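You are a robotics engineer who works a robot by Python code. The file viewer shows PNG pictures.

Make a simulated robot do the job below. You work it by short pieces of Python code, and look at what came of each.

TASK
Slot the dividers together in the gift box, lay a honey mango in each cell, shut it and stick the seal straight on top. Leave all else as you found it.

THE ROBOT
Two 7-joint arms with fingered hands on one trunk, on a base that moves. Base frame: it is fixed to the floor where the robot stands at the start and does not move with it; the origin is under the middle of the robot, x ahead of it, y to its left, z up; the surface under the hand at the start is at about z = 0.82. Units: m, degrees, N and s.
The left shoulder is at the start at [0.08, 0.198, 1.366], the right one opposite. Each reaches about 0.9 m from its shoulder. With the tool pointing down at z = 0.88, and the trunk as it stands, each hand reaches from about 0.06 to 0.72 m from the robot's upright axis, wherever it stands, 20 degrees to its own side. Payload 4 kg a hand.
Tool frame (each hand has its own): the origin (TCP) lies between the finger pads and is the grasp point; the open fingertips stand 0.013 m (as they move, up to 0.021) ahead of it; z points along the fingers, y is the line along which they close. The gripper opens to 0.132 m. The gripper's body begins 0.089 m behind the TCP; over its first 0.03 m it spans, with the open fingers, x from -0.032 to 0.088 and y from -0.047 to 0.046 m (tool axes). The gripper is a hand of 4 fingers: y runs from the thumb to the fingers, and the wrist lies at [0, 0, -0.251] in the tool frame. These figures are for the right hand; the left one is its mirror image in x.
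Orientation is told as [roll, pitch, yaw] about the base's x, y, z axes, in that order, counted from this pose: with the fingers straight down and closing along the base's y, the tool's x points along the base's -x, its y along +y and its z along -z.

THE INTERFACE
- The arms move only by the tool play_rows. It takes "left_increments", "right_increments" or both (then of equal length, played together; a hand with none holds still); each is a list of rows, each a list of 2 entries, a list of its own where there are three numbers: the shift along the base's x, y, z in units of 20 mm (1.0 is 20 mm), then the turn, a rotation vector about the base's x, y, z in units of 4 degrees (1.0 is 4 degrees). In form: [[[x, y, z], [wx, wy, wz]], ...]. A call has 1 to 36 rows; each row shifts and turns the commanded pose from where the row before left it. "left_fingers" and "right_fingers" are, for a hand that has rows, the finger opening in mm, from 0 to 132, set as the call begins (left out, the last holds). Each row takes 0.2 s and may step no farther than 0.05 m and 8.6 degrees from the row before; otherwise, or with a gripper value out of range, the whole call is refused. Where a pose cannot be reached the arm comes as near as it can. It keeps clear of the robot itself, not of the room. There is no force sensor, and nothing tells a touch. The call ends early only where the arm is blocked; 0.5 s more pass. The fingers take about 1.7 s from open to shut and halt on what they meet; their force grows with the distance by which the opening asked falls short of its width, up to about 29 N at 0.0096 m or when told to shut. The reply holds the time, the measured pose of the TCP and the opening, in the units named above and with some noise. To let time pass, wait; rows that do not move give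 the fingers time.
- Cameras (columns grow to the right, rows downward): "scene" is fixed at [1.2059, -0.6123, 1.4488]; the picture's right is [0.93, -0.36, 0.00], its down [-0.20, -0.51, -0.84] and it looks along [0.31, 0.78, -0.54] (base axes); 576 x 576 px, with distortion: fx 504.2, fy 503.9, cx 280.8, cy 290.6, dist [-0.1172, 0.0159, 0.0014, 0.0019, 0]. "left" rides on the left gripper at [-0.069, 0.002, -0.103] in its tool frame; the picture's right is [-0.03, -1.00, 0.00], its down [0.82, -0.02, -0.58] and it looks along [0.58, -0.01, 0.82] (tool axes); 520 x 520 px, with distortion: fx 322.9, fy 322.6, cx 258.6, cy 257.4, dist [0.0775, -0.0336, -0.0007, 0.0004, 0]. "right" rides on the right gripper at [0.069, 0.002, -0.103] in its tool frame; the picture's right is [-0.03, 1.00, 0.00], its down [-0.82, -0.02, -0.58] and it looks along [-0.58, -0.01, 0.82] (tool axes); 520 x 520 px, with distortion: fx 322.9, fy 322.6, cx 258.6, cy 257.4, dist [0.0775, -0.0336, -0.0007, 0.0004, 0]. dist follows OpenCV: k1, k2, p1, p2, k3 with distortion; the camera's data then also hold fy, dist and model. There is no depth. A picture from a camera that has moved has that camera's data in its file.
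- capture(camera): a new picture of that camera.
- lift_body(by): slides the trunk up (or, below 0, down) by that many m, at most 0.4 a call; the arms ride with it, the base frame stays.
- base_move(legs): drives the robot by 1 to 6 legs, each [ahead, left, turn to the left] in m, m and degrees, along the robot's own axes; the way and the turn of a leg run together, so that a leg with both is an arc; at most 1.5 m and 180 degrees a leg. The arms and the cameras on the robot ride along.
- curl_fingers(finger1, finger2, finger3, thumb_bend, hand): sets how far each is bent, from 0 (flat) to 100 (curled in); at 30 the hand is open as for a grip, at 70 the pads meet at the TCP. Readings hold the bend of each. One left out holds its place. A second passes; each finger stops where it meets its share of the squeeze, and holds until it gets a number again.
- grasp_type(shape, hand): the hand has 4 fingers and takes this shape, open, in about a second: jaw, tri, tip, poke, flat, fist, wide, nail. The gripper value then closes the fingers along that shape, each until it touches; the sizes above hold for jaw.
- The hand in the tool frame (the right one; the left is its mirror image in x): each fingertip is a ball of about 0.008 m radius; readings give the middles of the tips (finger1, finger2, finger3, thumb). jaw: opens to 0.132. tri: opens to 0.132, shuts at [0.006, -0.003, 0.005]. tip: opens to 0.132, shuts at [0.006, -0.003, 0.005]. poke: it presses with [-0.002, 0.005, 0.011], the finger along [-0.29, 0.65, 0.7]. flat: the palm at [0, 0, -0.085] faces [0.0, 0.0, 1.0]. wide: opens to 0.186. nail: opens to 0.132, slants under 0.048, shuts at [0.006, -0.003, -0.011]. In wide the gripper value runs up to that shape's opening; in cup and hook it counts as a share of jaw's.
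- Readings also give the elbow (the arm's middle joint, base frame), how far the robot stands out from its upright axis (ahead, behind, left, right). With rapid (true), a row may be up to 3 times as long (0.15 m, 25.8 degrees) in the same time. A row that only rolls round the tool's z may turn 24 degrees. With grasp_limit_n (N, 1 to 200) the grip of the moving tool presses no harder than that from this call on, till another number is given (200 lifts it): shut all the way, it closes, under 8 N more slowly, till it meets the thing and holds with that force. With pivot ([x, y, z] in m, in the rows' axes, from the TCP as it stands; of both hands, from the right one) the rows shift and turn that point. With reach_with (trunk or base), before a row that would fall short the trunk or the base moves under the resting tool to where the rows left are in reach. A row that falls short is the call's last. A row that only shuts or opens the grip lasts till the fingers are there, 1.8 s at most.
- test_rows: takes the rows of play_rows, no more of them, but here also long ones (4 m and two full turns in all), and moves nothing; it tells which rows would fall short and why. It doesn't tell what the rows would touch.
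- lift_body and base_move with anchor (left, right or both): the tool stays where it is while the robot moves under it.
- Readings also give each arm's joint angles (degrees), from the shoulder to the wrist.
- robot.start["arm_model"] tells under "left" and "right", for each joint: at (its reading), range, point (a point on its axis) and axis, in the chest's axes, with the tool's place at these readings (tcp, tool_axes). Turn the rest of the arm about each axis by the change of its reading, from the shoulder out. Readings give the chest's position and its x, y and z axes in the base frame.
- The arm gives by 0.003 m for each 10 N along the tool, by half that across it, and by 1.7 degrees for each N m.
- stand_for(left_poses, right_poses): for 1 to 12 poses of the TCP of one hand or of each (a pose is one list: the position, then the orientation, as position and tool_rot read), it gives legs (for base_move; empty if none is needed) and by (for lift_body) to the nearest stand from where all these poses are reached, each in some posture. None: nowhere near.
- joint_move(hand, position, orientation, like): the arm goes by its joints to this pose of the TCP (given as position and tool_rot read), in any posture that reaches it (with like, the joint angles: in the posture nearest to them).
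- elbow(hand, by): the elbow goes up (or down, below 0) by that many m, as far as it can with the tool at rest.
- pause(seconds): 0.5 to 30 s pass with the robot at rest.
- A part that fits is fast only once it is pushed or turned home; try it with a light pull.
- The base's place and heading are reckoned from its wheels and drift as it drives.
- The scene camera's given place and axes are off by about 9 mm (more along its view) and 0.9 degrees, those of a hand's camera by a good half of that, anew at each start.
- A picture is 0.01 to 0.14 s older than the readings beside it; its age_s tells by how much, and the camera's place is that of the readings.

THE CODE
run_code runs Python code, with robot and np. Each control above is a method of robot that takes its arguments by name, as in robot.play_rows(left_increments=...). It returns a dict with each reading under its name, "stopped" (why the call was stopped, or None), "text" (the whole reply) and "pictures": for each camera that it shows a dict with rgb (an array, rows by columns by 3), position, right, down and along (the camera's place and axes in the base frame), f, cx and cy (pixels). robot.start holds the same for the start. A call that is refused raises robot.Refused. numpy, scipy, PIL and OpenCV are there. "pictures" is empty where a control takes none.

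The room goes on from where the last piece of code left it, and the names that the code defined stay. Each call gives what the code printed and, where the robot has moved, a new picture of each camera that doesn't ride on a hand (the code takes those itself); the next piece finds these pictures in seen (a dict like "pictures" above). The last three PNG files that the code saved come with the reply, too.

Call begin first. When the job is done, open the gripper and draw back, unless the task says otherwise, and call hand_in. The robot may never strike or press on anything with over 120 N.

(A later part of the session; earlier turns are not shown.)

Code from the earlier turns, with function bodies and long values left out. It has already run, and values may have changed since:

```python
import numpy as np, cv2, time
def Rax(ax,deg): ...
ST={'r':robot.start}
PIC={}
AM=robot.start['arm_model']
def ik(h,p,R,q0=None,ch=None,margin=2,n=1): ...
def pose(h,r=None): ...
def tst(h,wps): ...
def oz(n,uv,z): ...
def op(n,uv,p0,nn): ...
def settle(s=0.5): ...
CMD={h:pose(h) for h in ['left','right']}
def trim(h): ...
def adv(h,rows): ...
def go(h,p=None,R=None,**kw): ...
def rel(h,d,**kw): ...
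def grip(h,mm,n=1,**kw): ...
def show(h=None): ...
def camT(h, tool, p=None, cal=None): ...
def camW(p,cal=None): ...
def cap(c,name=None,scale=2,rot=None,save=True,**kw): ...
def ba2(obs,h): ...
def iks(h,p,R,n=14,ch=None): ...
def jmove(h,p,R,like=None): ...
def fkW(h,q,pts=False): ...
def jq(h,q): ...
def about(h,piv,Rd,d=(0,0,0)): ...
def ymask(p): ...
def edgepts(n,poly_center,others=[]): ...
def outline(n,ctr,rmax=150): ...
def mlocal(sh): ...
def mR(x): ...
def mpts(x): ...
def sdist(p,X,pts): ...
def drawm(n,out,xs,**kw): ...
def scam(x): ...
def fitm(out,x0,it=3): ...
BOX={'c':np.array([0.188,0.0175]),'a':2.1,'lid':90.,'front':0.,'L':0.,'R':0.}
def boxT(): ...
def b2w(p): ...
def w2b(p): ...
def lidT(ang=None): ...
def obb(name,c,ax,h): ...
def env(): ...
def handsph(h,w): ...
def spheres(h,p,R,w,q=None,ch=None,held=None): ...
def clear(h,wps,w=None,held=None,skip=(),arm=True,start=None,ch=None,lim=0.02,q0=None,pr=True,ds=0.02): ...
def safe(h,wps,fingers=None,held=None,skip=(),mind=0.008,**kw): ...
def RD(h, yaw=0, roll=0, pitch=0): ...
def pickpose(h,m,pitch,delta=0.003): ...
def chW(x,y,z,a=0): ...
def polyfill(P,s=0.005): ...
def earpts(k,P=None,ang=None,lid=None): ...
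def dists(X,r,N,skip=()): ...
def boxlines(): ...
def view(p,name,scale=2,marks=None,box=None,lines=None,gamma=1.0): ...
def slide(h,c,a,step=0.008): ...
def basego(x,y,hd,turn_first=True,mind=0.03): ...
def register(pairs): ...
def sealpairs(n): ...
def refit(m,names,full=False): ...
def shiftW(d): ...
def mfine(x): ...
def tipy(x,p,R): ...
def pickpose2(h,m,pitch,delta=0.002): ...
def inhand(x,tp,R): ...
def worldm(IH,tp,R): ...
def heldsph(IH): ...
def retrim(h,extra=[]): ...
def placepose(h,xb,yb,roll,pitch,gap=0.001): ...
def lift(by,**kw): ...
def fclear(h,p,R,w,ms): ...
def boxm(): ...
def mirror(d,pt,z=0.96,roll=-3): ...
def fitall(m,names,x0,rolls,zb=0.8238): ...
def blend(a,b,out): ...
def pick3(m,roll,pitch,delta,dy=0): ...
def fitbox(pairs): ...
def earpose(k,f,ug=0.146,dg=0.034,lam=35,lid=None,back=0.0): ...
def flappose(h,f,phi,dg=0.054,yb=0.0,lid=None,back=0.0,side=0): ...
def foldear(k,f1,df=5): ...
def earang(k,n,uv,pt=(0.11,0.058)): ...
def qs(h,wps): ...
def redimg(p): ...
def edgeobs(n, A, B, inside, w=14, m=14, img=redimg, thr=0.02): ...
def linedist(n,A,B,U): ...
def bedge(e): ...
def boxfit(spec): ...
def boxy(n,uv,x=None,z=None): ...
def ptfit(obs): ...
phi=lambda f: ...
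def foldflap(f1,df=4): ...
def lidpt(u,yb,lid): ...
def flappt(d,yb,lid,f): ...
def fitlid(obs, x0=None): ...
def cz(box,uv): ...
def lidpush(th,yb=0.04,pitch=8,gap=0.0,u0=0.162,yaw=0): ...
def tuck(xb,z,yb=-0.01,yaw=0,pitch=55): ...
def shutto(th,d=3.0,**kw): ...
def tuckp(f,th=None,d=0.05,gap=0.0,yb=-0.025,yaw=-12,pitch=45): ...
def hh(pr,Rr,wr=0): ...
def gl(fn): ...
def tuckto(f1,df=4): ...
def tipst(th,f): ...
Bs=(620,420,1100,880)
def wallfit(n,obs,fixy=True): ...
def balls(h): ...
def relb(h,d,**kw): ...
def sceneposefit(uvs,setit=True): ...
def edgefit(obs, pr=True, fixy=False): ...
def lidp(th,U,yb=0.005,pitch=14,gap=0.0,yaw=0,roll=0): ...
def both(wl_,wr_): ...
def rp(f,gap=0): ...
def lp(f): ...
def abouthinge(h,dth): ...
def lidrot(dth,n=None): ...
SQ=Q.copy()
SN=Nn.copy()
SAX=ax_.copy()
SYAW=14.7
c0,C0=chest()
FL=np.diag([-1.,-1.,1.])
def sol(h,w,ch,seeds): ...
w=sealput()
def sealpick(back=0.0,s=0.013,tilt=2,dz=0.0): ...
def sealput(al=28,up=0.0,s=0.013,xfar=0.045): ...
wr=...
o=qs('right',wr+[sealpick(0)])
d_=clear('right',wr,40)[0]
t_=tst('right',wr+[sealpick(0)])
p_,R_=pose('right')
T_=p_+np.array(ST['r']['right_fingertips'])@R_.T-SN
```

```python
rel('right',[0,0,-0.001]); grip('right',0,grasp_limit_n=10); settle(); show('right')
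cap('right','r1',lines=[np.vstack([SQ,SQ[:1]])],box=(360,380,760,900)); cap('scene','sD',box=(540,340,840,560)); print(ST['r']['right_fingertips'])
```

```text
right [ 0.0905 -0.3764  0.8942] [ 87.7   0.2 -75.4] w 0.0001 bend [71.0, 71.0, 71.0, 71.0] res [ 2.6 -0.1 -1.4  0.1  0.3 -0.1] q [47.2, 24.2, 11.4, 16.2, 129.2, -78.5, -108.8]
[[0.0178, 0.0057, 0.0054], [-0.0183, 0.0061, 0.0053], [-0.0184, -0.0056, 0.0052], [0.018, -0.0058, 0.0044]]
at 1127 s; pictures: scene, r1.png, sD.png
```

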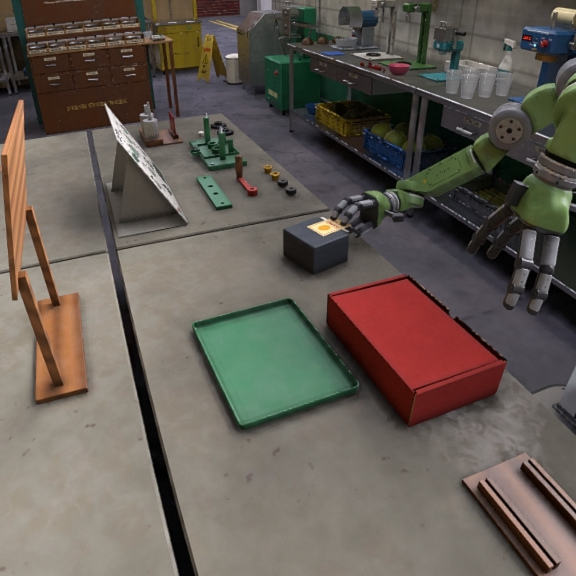

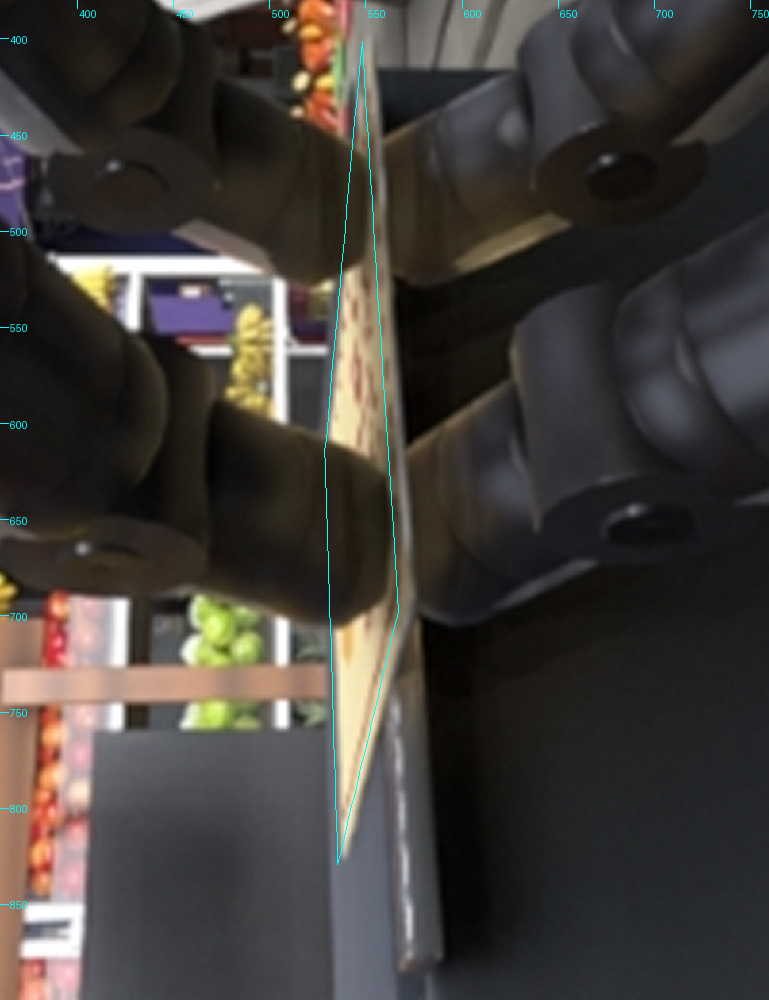

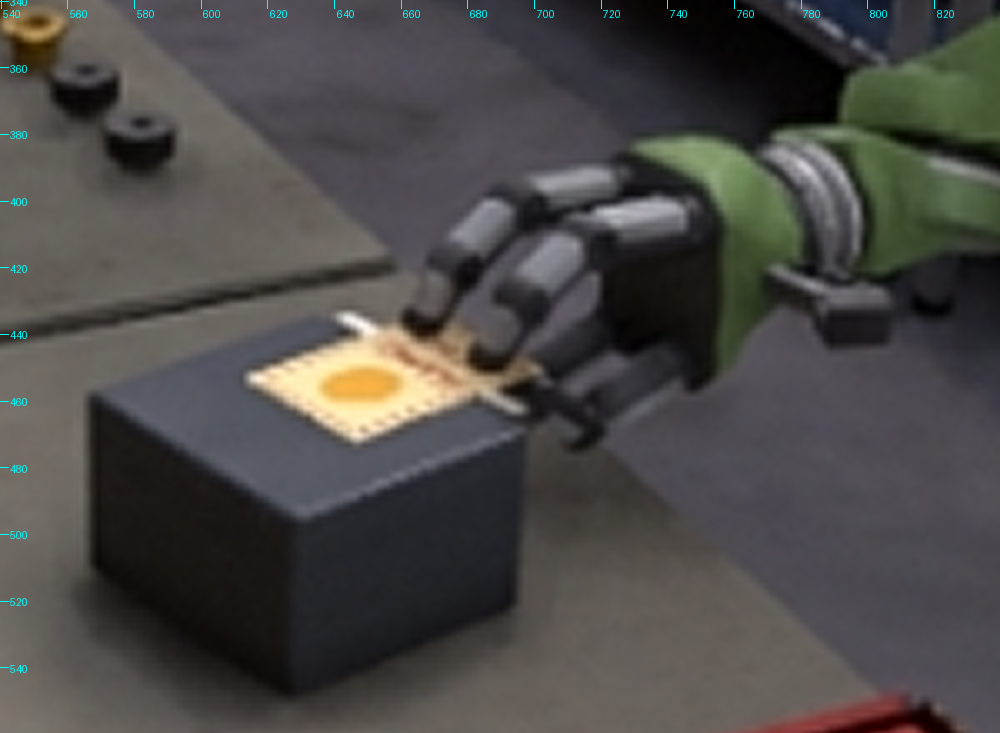

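```python
rel('right',-SAX*0.003+[0,0,0.008],step=0.002); show('right')
cap('right','r1',lines=[np.vstack([SQ,SQ[:1]])],box=(360,380,760,1000)); cap('scene','s1',box=(540,340,840,560))
```

```text
right [ 0.0856 -0.3777  0.9018] [ 87.6   0.2 -75.4] w 0.0001 bend [71.0, 71.0, 71.0, 70.0] res [ 0.6 -0.6 -1.8  0.1  0.4 -0.1] q [47.6, 18.7, 17.7, 18.4, 127.3, -77.8, -105.8]
at 1128 s; pictures: scene, r1.png, s1.png
```

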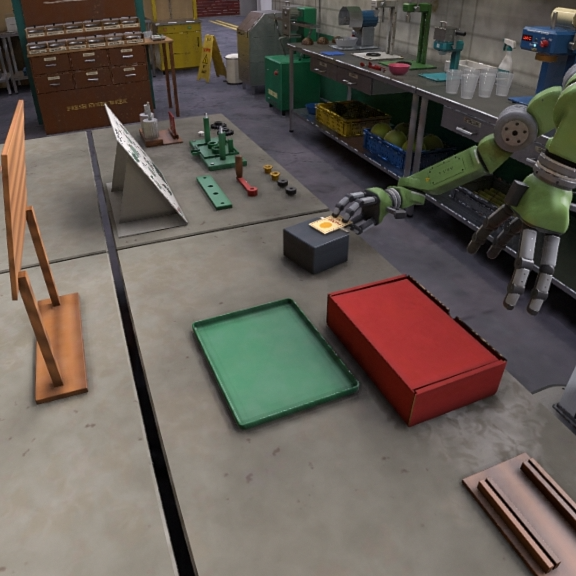

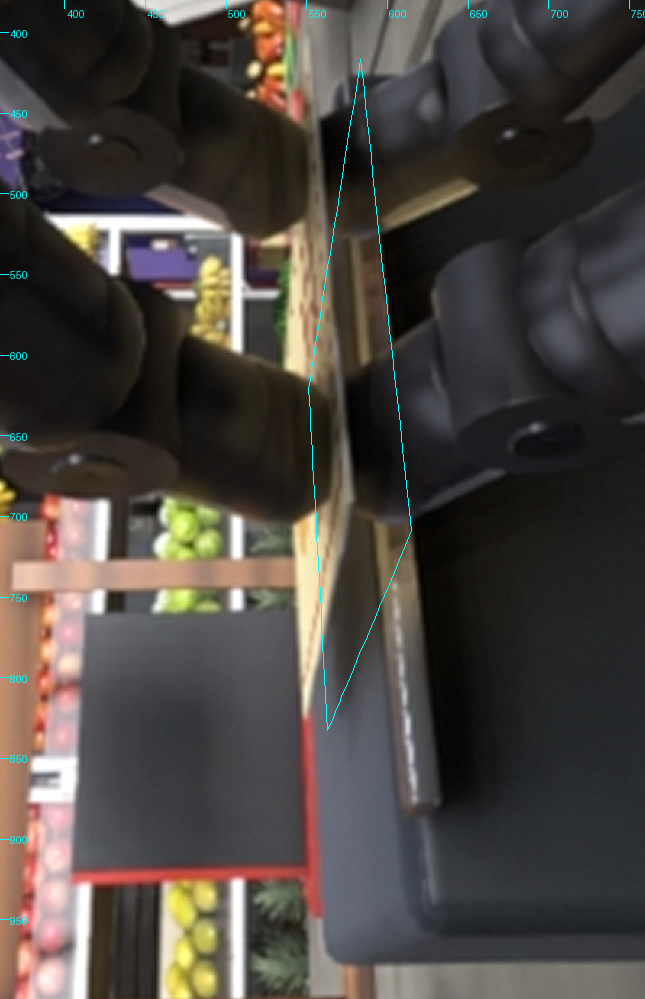

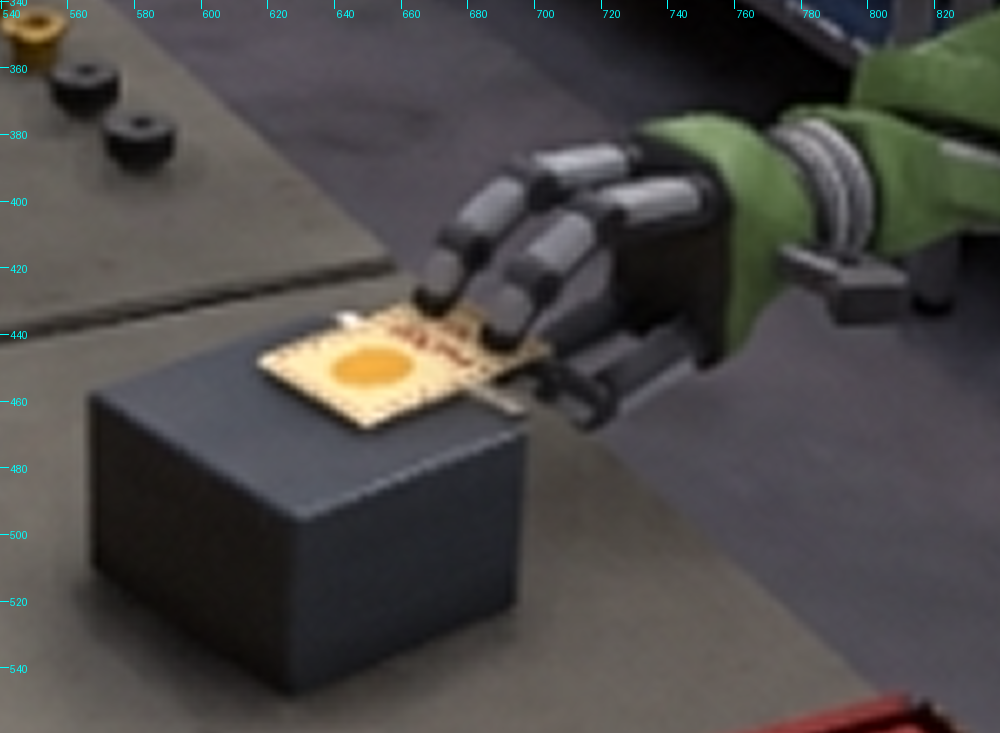

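```python
rel('right',-SAX*0.01+[0,0,0.05],step=0.01)
HELD=[np.array([x_,0,z_,0.001]) for x_ in (-0.03,0.03) for z_ in (0.04,0.082)]
wl=[([0.12,0.24,1.06],RD('left',-50,0,20))]
qs('left',wl); safe('left',wl)
wr=[([0.07,-0.37,1.06],RD('right',-80,-62,0)),([0.10,-0.25,1.08],RD('right',-85,-48,0)),([0.12,-0.1,1.06],RD('right',-88,-50,0)),sealput(30,0.07)]
o=qs('right',wr+[sealput(30,0)]); print(np.round(o)); d_=clear('right',wr,0,held=HELD)[0]; t_=tst('right',wr+[sealput(30,0)]); print(t_, hh(*sealput(30,0.07)), hh(*sealput(30,0)))
cap('right','r1',box=(360,380,760,1000))
```

```text
q2 [11 12 15] last [   5   15   55   43   62 -127  -95    0] miss 0.0
left near {} 
q2 [-10 -19 -23 -29 -32 -32 -35 -36 -34 -32 -27 -20 -18 -16 -14] last [-25 -14  55  42 -32 -38  59   0] miss 0.0
[[ 48. -10.  52.  37. 104. -70. -78.   0.]
 [ 46. -19.  65.  42.  87. -69. -60.   0.]
 [ 43. -23.  76.  44.  73. -73. -43.   0.]
 [ 36. -29.  82.  48.  62. -71. -32.   0.]
 [ 28. -32.  87.  49.  51. -71. -19.   0.]
 [ 20. -32.  90.  48.  41. -74.  -7.   0.]
 [ 12. -35.  90.  50.  33. -69.   1.   0.]
 [  4. -36.  89.  51.  24. -65.  10.   0.]
 [ -4. -34.  87.  50.  14. -62.  20.   0.]
 [-12. -32.  82.  49.   4. -55.  28.   0.]
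 [-19. -27.  75.  48.  -9. -50.  39.   0.]
 [-25. -20.  67.  46. -21. -47.  52.   0.]
 [-25. -18.  63.  44. -24. -44.  54.   0.]
 [-25. -16.  59.  43. -28. -41.  56.   0.]
 [-25. -14.  55.  42. -32. -38.  59.   0.]]
right near {} 
every row is in reach (97, 'finger', 'cam') (125, 'finger', 'cam')
at 1132 s; pictures: scene, r1.png
```

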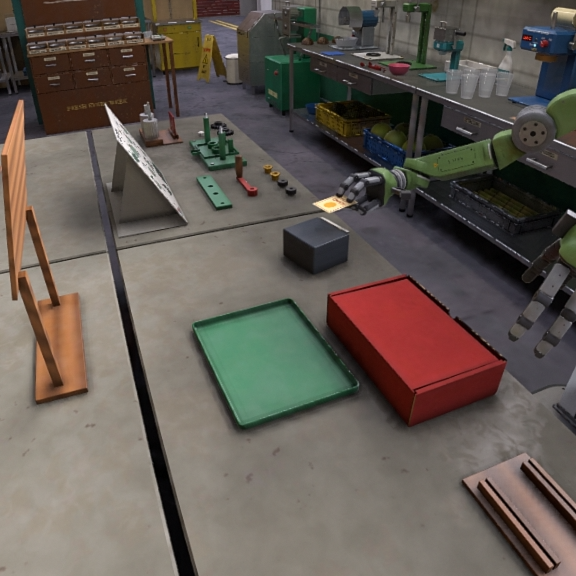

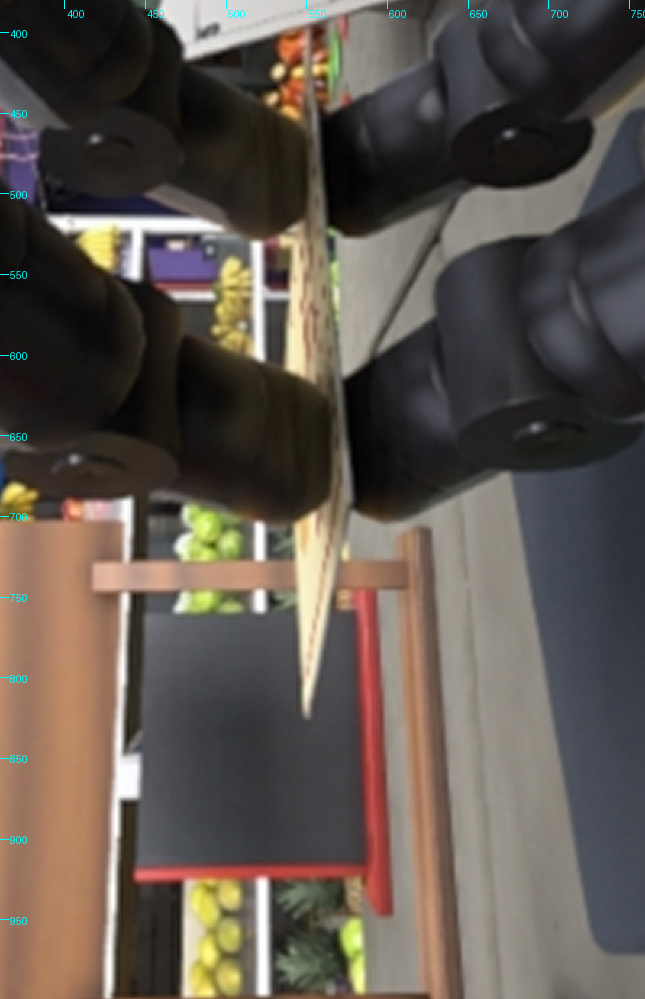

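```python
wr=[([0.08,-0.37,1.06],RD('right',-80,-62,0)),([0.13,-0.25,1.08],RD('right',-85,-48,0)),([0.15,-0.1,1.06],RD('right',-88,-50,0)),sealput(30,0.07)]
o=qs('right',wr); assert o[:,1].min()>-37 and o[:,7].max()<1
safe('right',wr,held=HELD,step=0.02,ang=5); settle(); show()
cap('right','r1'); cap('left','l1',lines=boxlines()); cap('scene','s1',box=Bs)
```

```text
q2 [ -9 -17 -21 -24 -25 -23 -25 -26 -24 -25 -24 -20] last [-25 -20  66  47 -21 -47  52   0] miss 0.0
right near {} 
left [0.1196 0.2411 1.0589] [  0.   20.3 130.1] w 0.1318 bend [29.0, 30.0, 30.0, 30.0] res [-0.4  1.1 -1.1 -0.2 -0.2  0.1] q [5.2, 13.4, 57.9, 42.5, 61.6, -126.4, -95.6]
right [0.1372 0.0364 1.0038] [ 60.   -0.1 -88.7] w 0.0001 bend [71.0, 71.0, 71.0, 70.0] res [ 1.2 -0.8 -1.7 -0.1 -0.   0.2] q [-25.1, -22.1, 70.4, 45.0, -20.9, -47.2, 51.2]
baseW [-0.5185  0.0621  0.2671] trunk [-0.799, 0.041] t 1139.1
at 1139 s; pictures: scene, r1.png, l1.png, s1.png
```

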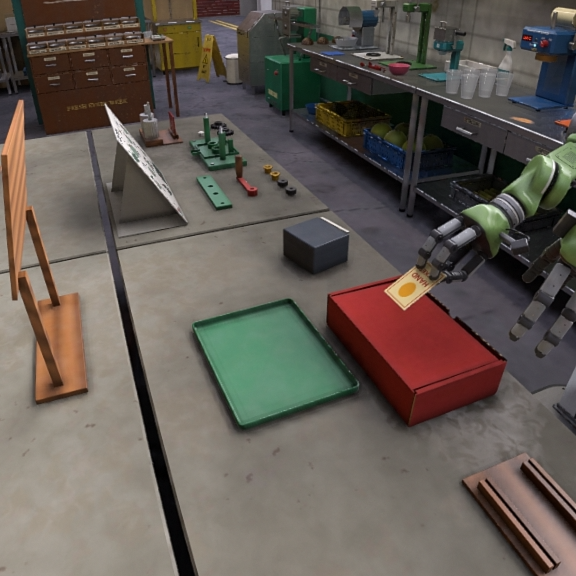

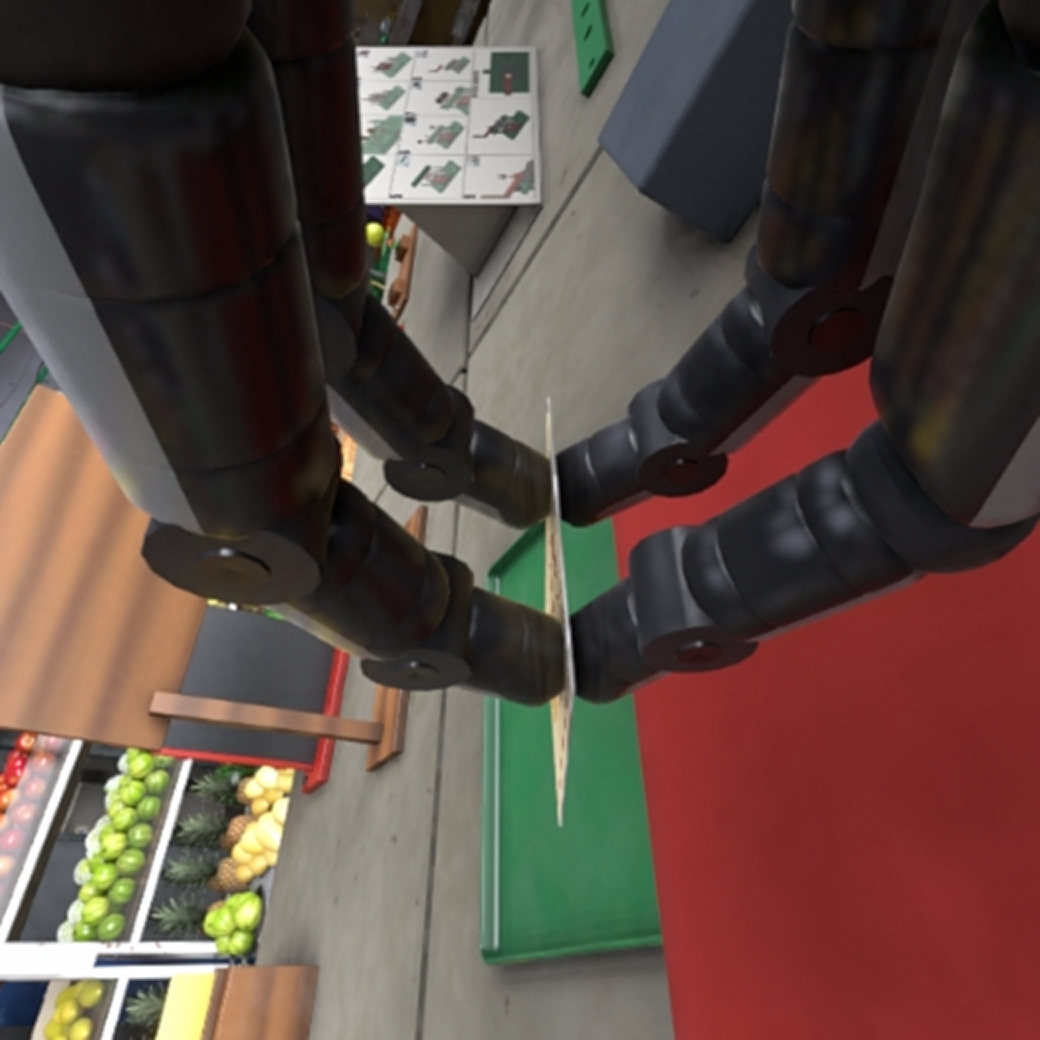

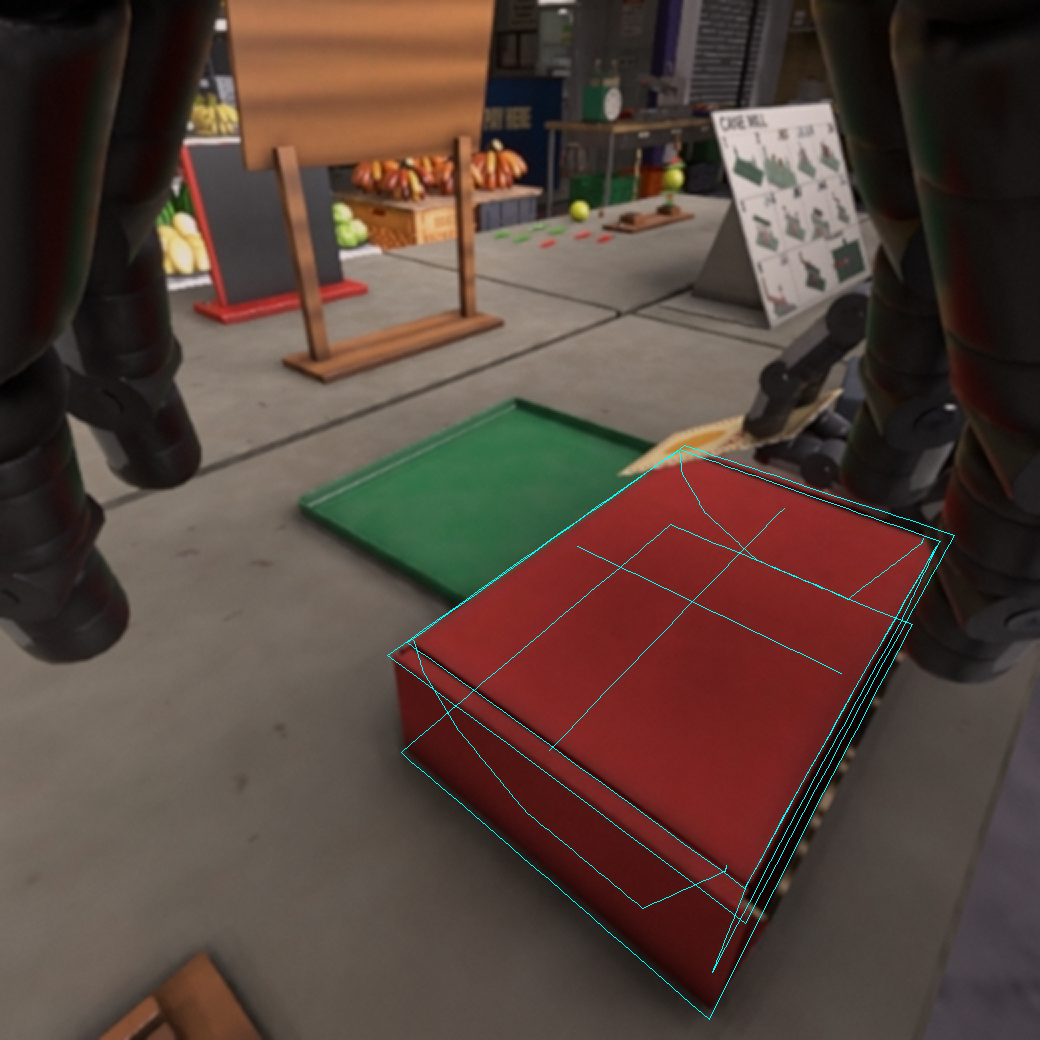

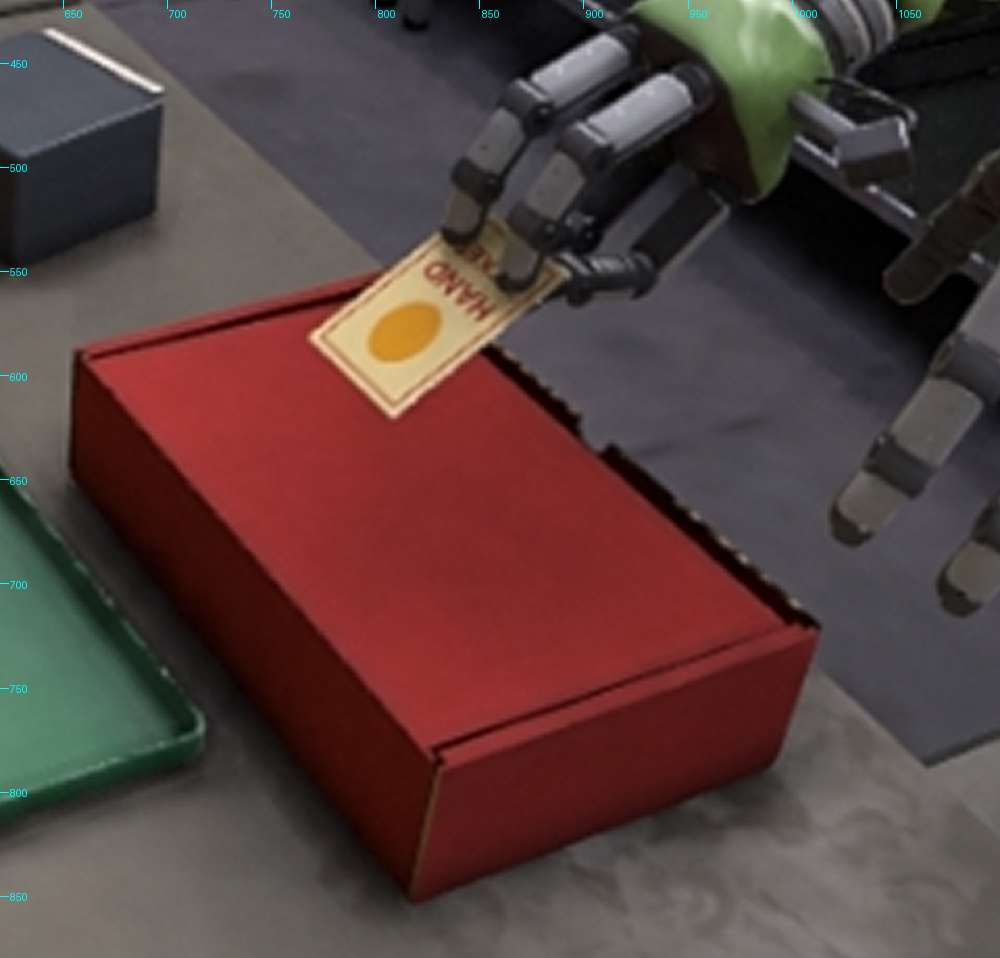

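```python
def hh2(wl_,wr_,wL=132,wR=0):
    ql=ik('left',*wl_,q0=ST['r']['left_joint angles'])[2]; qr=ik('right',*wr_,q0=ST['r']['right_joint angles'])[2]
    a=spheres('left',*wl_,wL,ql); b=spheres('right',*wr_,wR,qr)
    D=np.linalg.norm(a[0][:,None]-b[0][None],axis=2)-a[1][:,None]-b[1][None]; i,j=np.unravel_index(D.argmin(),D.shape); return round(D.min()*1000),a[2][i],b[2][j]
go('right',*sealput(28,0.025),step=0.01)
LV=(np.array([0.185,0.185,1.06]),RD('left',-78,-8,3))
o=qs('left',[LV]); print(hh2(LV,CMD['right']),tst('left',[LV]))
if o[:,7].max()<1 and o[-1,1]<65 and hh2(LV,CMD['right'])[0]>25:
    safe('left',[LV]); settle(); show(); cap('left','l1',gamma=0.75); cap('right','r1')
```

```text
q2 [23 34 44] last [  -7   44   31   30   40 -118 -121    0] miss 0.0
(71, 'finger', 'cam') every row is in reach
left near {} 
left [0.1854 0.1852 1.0593] [ -8.1   3.2 101.6] w 0.1318 bend [29.0, 30.0, 30.0, 30.0] res [ 0.4  0.2 -0.7 -0.2 -0.1 -0. ] q [-6.7, 42.4, 32.5, 30.6, 40.9, -119.3, -121.0]
right [0.1355 0.0356 0.9579] [ 61.8  -0.2 -88.8] w 0.0001 bend [71.0, 71.0, 71.0, 70.0] res [ 0.8 -1.6 -0.1 -0.2  0.2  0.1] q [-25.5, -18.6, 60.9, 43.5, -31.9, -38.9, 58.8]
baseW [-0.5185  0.0621  0.2671] trunk [-0.807, 0.033] t 1142.6
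at 1143 s; pictures: scene, l1.png, r1.png
```

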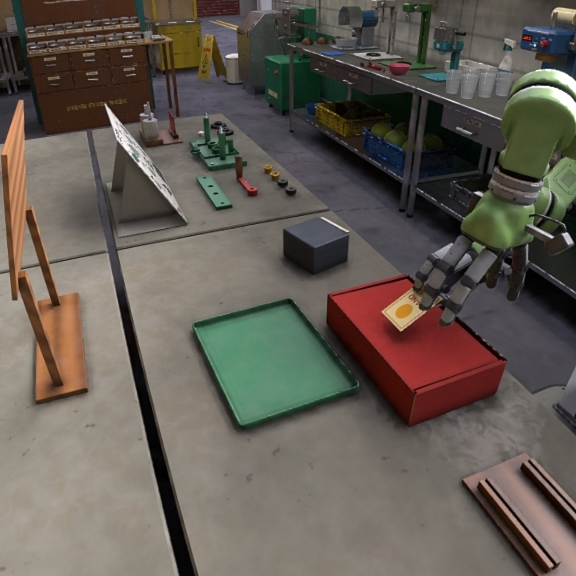

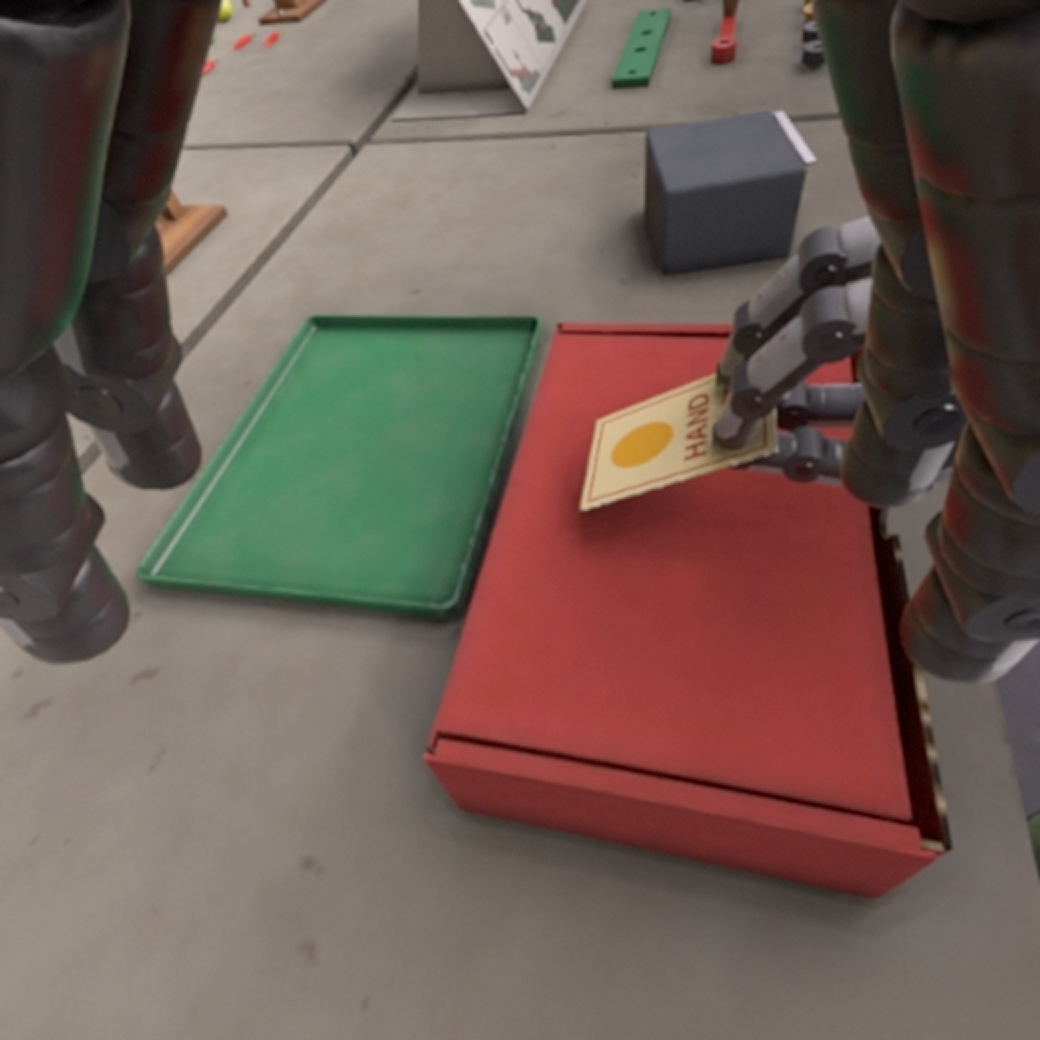

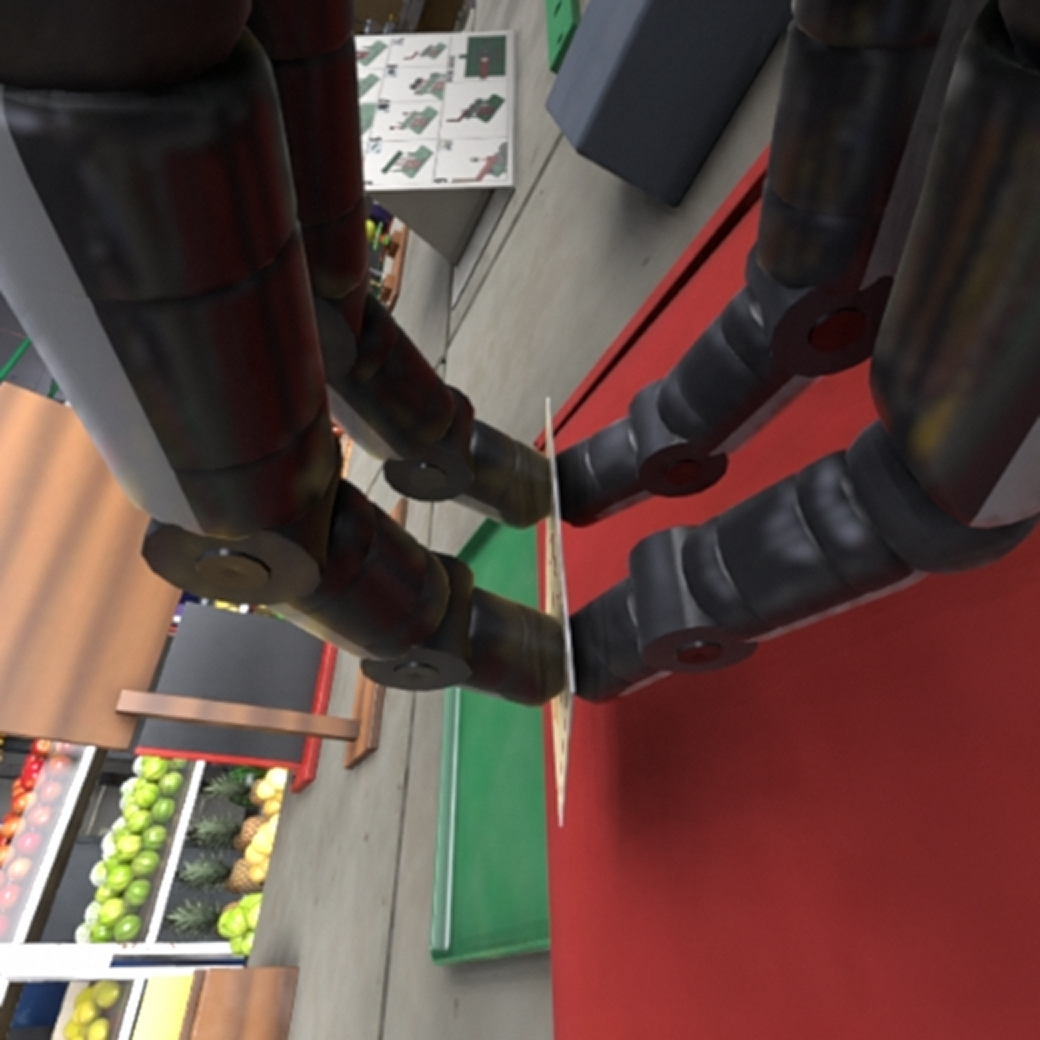

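```python
view(PIC['l1'],'z1',box=(820,700,1000,910),gamma=0.6); view(PIC['l1'],'z2',box=(540,300,820,540),gamma=0.8); view(PIC['l0'],'z3',box=(680,700,860,980),gamma=0.6)
```

```text
at 1143 s; pictures: z1.png, z2.png, z3.png
```

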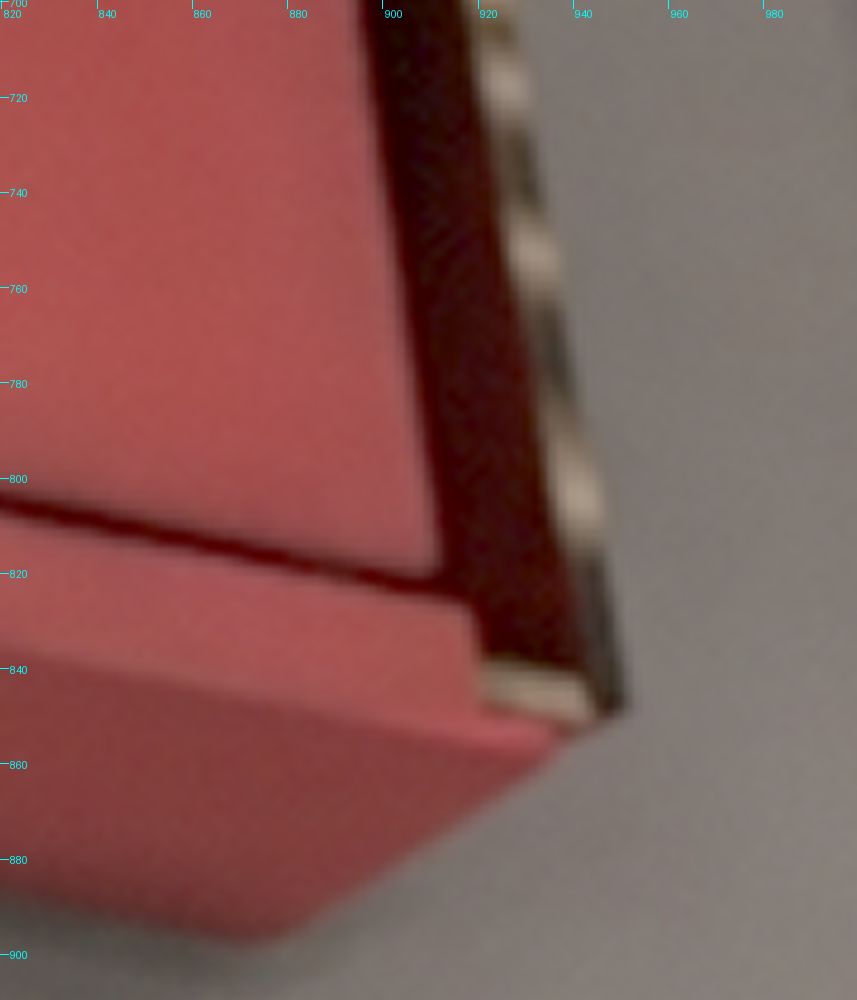

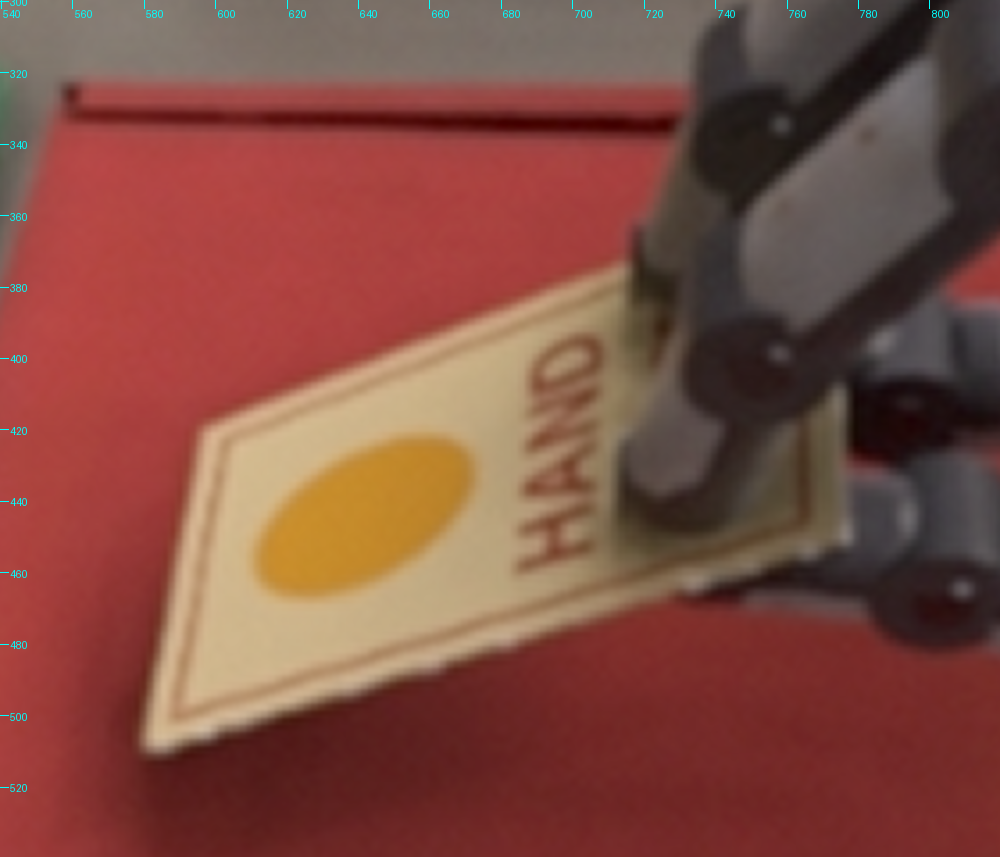

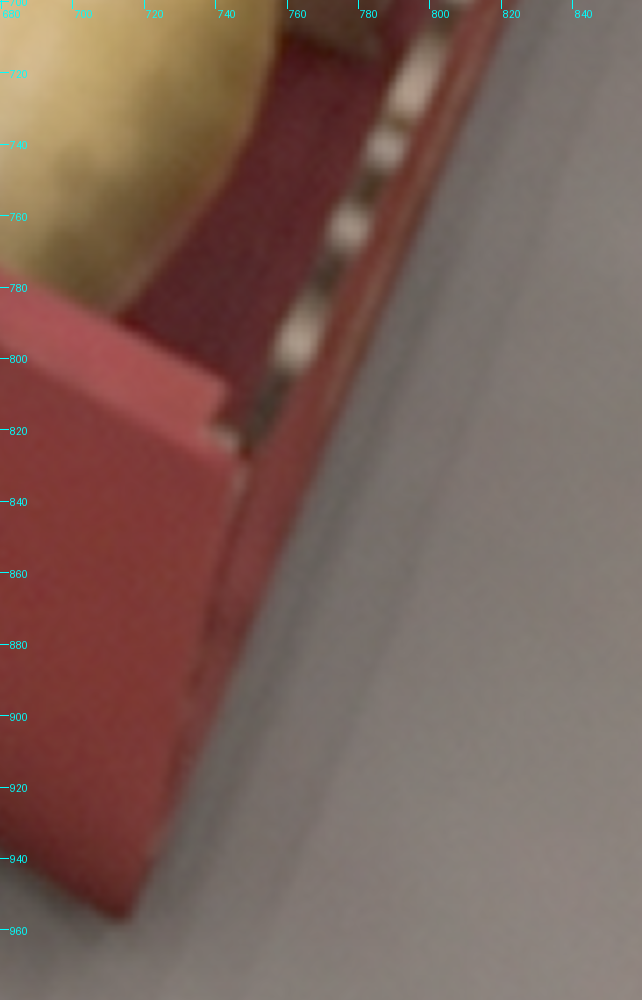

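```python
Z=0.894
bk=np.array([oz('l1',uv,Z) for uv in [(558,323),(424,757)]]); print('back corners',np.round(w2b(bk),4),'yaw',np.degrees(np.arctan2(-(bk[1]-bk[0])[0],(bk[1]-bk[0])[1])))
fr=np.array([oz('l1',uv,Z-0.002) for uv in [(868,510),(895,700),(913,820)]]); print('lid front',np.round(w2b(fr),4),'yaw',np.degrees(np.arctan2(-(fr[2]-fr[0])[0],(fr[2]-fr[0])[1])))
sd=np.array([oz('l1',uv,Z) for uv in [(437,740),(920,827),(562,331),(730,333)]]); print('side inner',np.round(w2b(sd),4),np.degrees(np.arctan2(*(sd[0]-sd[1])[1::-1])))
print('wall corner',np.round(w2b(oz('l1',(951,849),Z)),4), 'side end',np.round(w2b(oz('l1',(937,855),Z)),4))
p_,R_=PIC['r1']['best']; nn=R_[:,1]
S_=np.array([op('l1',uv,p_,nn) for uv in [(596,419),(579,510),(778,452)]]); print(np.round(w2b(S_),4), np.linalg.norm(S_[0]-S_[1]),np.linalg.norm(S_[2]-S_[1]))
print('in tool',np.round((S_-p_)@R_,4))
e_=S_[1]-S_[0]; print('far edge yaw',np.degrees(np.arctan2(-e_[0],e_[1])),'long edge yaw',np.degrees(np.arctan2(*(S_[1]-S_[2])[1::-1])))
# the same corners in the right camera (edge-on)
print(np.round((np.array([op('r1',uv,p_+R_[:,0]*x_,R_[:,0]) for uv,x_ in [((561,826),0.03),((548,398),-0.03)]])-p_)@R_,4))
```

```text
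back corners [[ 0.0898 -0.1508  0.894 ]
 [ 0.0901  0.1448  0.894 ]] yaw 1.0140471784569447
lid front [[-0.0867 -0.0057  0.892 ]
 [-0.087   0.09    0.892 ]
 [-0.0871  0.1337  0.892 ]] yaw 1.2799212753980822
side inner [[ 0.0869  0.1373  0.894 ]
 [-0.0883  0.1362  0.894 ]
 [ 0.0854 -0.142   0.894 ]
 [-0.0208 -0.141   0.894 ]] 1.4626716367569448
wall corner [-0.0965  0.1413  0.894 ] side end [-0.0921  0.1441  0.894 ]
[[ 0.0447 -0.0305  0.9201]
 [ 0.0433  0.0316  0.9207]
 [-0.0357  0.0299  0.9629]] 0.0621449374250322 0.08960066727409462
in tool [[-0.0296  0.      0.0812]
 [ 0.0325  0.      0.0797]
 [ 0.0308 -0.     -0.0098]]
far edge yaw 2.372114403830885 long edge yaw 2.320887090165498
[[ 0.03   -0.0025  0.0835]
 [-0.03    0.0008 -0.0099]]
at 1143 s; pictures: none, as the robot has not moved
```

```python
BOX.update(c=b2w([0,-0.0025,0])[:2],a=1.2); boxm()
FAR=np.array([0.0005,-0.002,0.0815])   # far edge's middle in the tool frame
def sealput(al=34,up=0.0,xfar=0.0465,dyaw=-0.5,dy=0.0):
    R=RD('right',-90+BOX['a']+dyaw,-(90-al),0); return b2w([xfar,dy,0.8938+up])-R@FAR,R
go('right',*sealput(34,0.006),step=0.008,ang=3); settle()
def lpress(xb,yb,z,yaw=-50,pitch=25,roll=0):
    R=Rax([0,0,1],BOX['a'])@RD('left',yaw,roll,pitch); return b2w([xb,yb,z+0.008])-R@np.array([-0.018,0,0.005]),R
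pr2=(CMD['right'][0]+[-0.008,0,-0.024],CMD['right'][1])
for yw,pt,rl in ((-50,25,0),(-60,25,0),(-65,25,-8),(-40,20,0),(-70,30,-10)):
    w=lpress(0.036,0,0.899,yw,pt,rl); e,ea,q=ik('left',*w,q0=[-19,37,24,29,26,-84,-91]); print(yw,pt,rl,round(e,4),np.round(q),hh2(w,pr2,0,10),hh2(w,CMD['right'],0,0))
show(); cap('left','l1',gamma=0.75,box=(520,320,920,620),lines=[b2w([[.0465,-.03,.894],[.0465,.03,.894],[-.0435,.03,.894],[-.0435,-.03,.894],[.0465,-.03,.894]])]); cap('right','r1'); cap('scene','s1',box=(720,520,980,760))
```

```text
-50 25 0 0.0002 [ -15.   67.  -12.   19.   34.  -63. -114.] (-2, 'finger', 'finger') (-11, 'body', 'finger')
-60 25 0 0.0022 [ -14.   67.  -12.   19.   38.  -65. -126.] (1, 'finger', 'finger') (-9, 'finger', 'finger')
-65 25 -8 0.0 [ -15.   53.    4.   23.   35.  -69. -127.] (-3, 'finger', 'finger') (-18, 'body', 'finger')
-40 20 0 0.002 [-17.  68. -12.  19.  26. -63. -98.] (0, 'finger', 'finger') (-7, 'finger', 'finger')
-70 30 -10 0.0 [ -13.   46.    9.   28.   42.  -69. -137.] (-12, 'finger', 'finger') (-14, 'body', 'finger')
left [0.1852 0.1855 1.0593] [ -8.1   3.2 101.7] w 0.1318 bend [29.0, 30.0, 30.0, 30.0] res [ 0.2  0.5 -0.7 -0.2 -0.1  0.1] q [-6.7, 42.4, 32.6, 30.6, 41.0, -119.4, -121.0]
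right [0.1423 0.0334 0.9471] [ 55.7   0.1 -89.1] w 0.0001 bend [71.0, 71.0, 71.0, 70.0] res [ 0.1 -1.4  0.1  0.1  0.3  0.2] q [-24.0, -15.5, 63.3, 37.9, -22.0, -43.0, 52.3]
baseW [-0.5185  0.0621  0.2671] trunk [-0.807, 0.033] t 1144.1
at 1144 s; pictures: scene, l1.png, r1.png, s1.png
```

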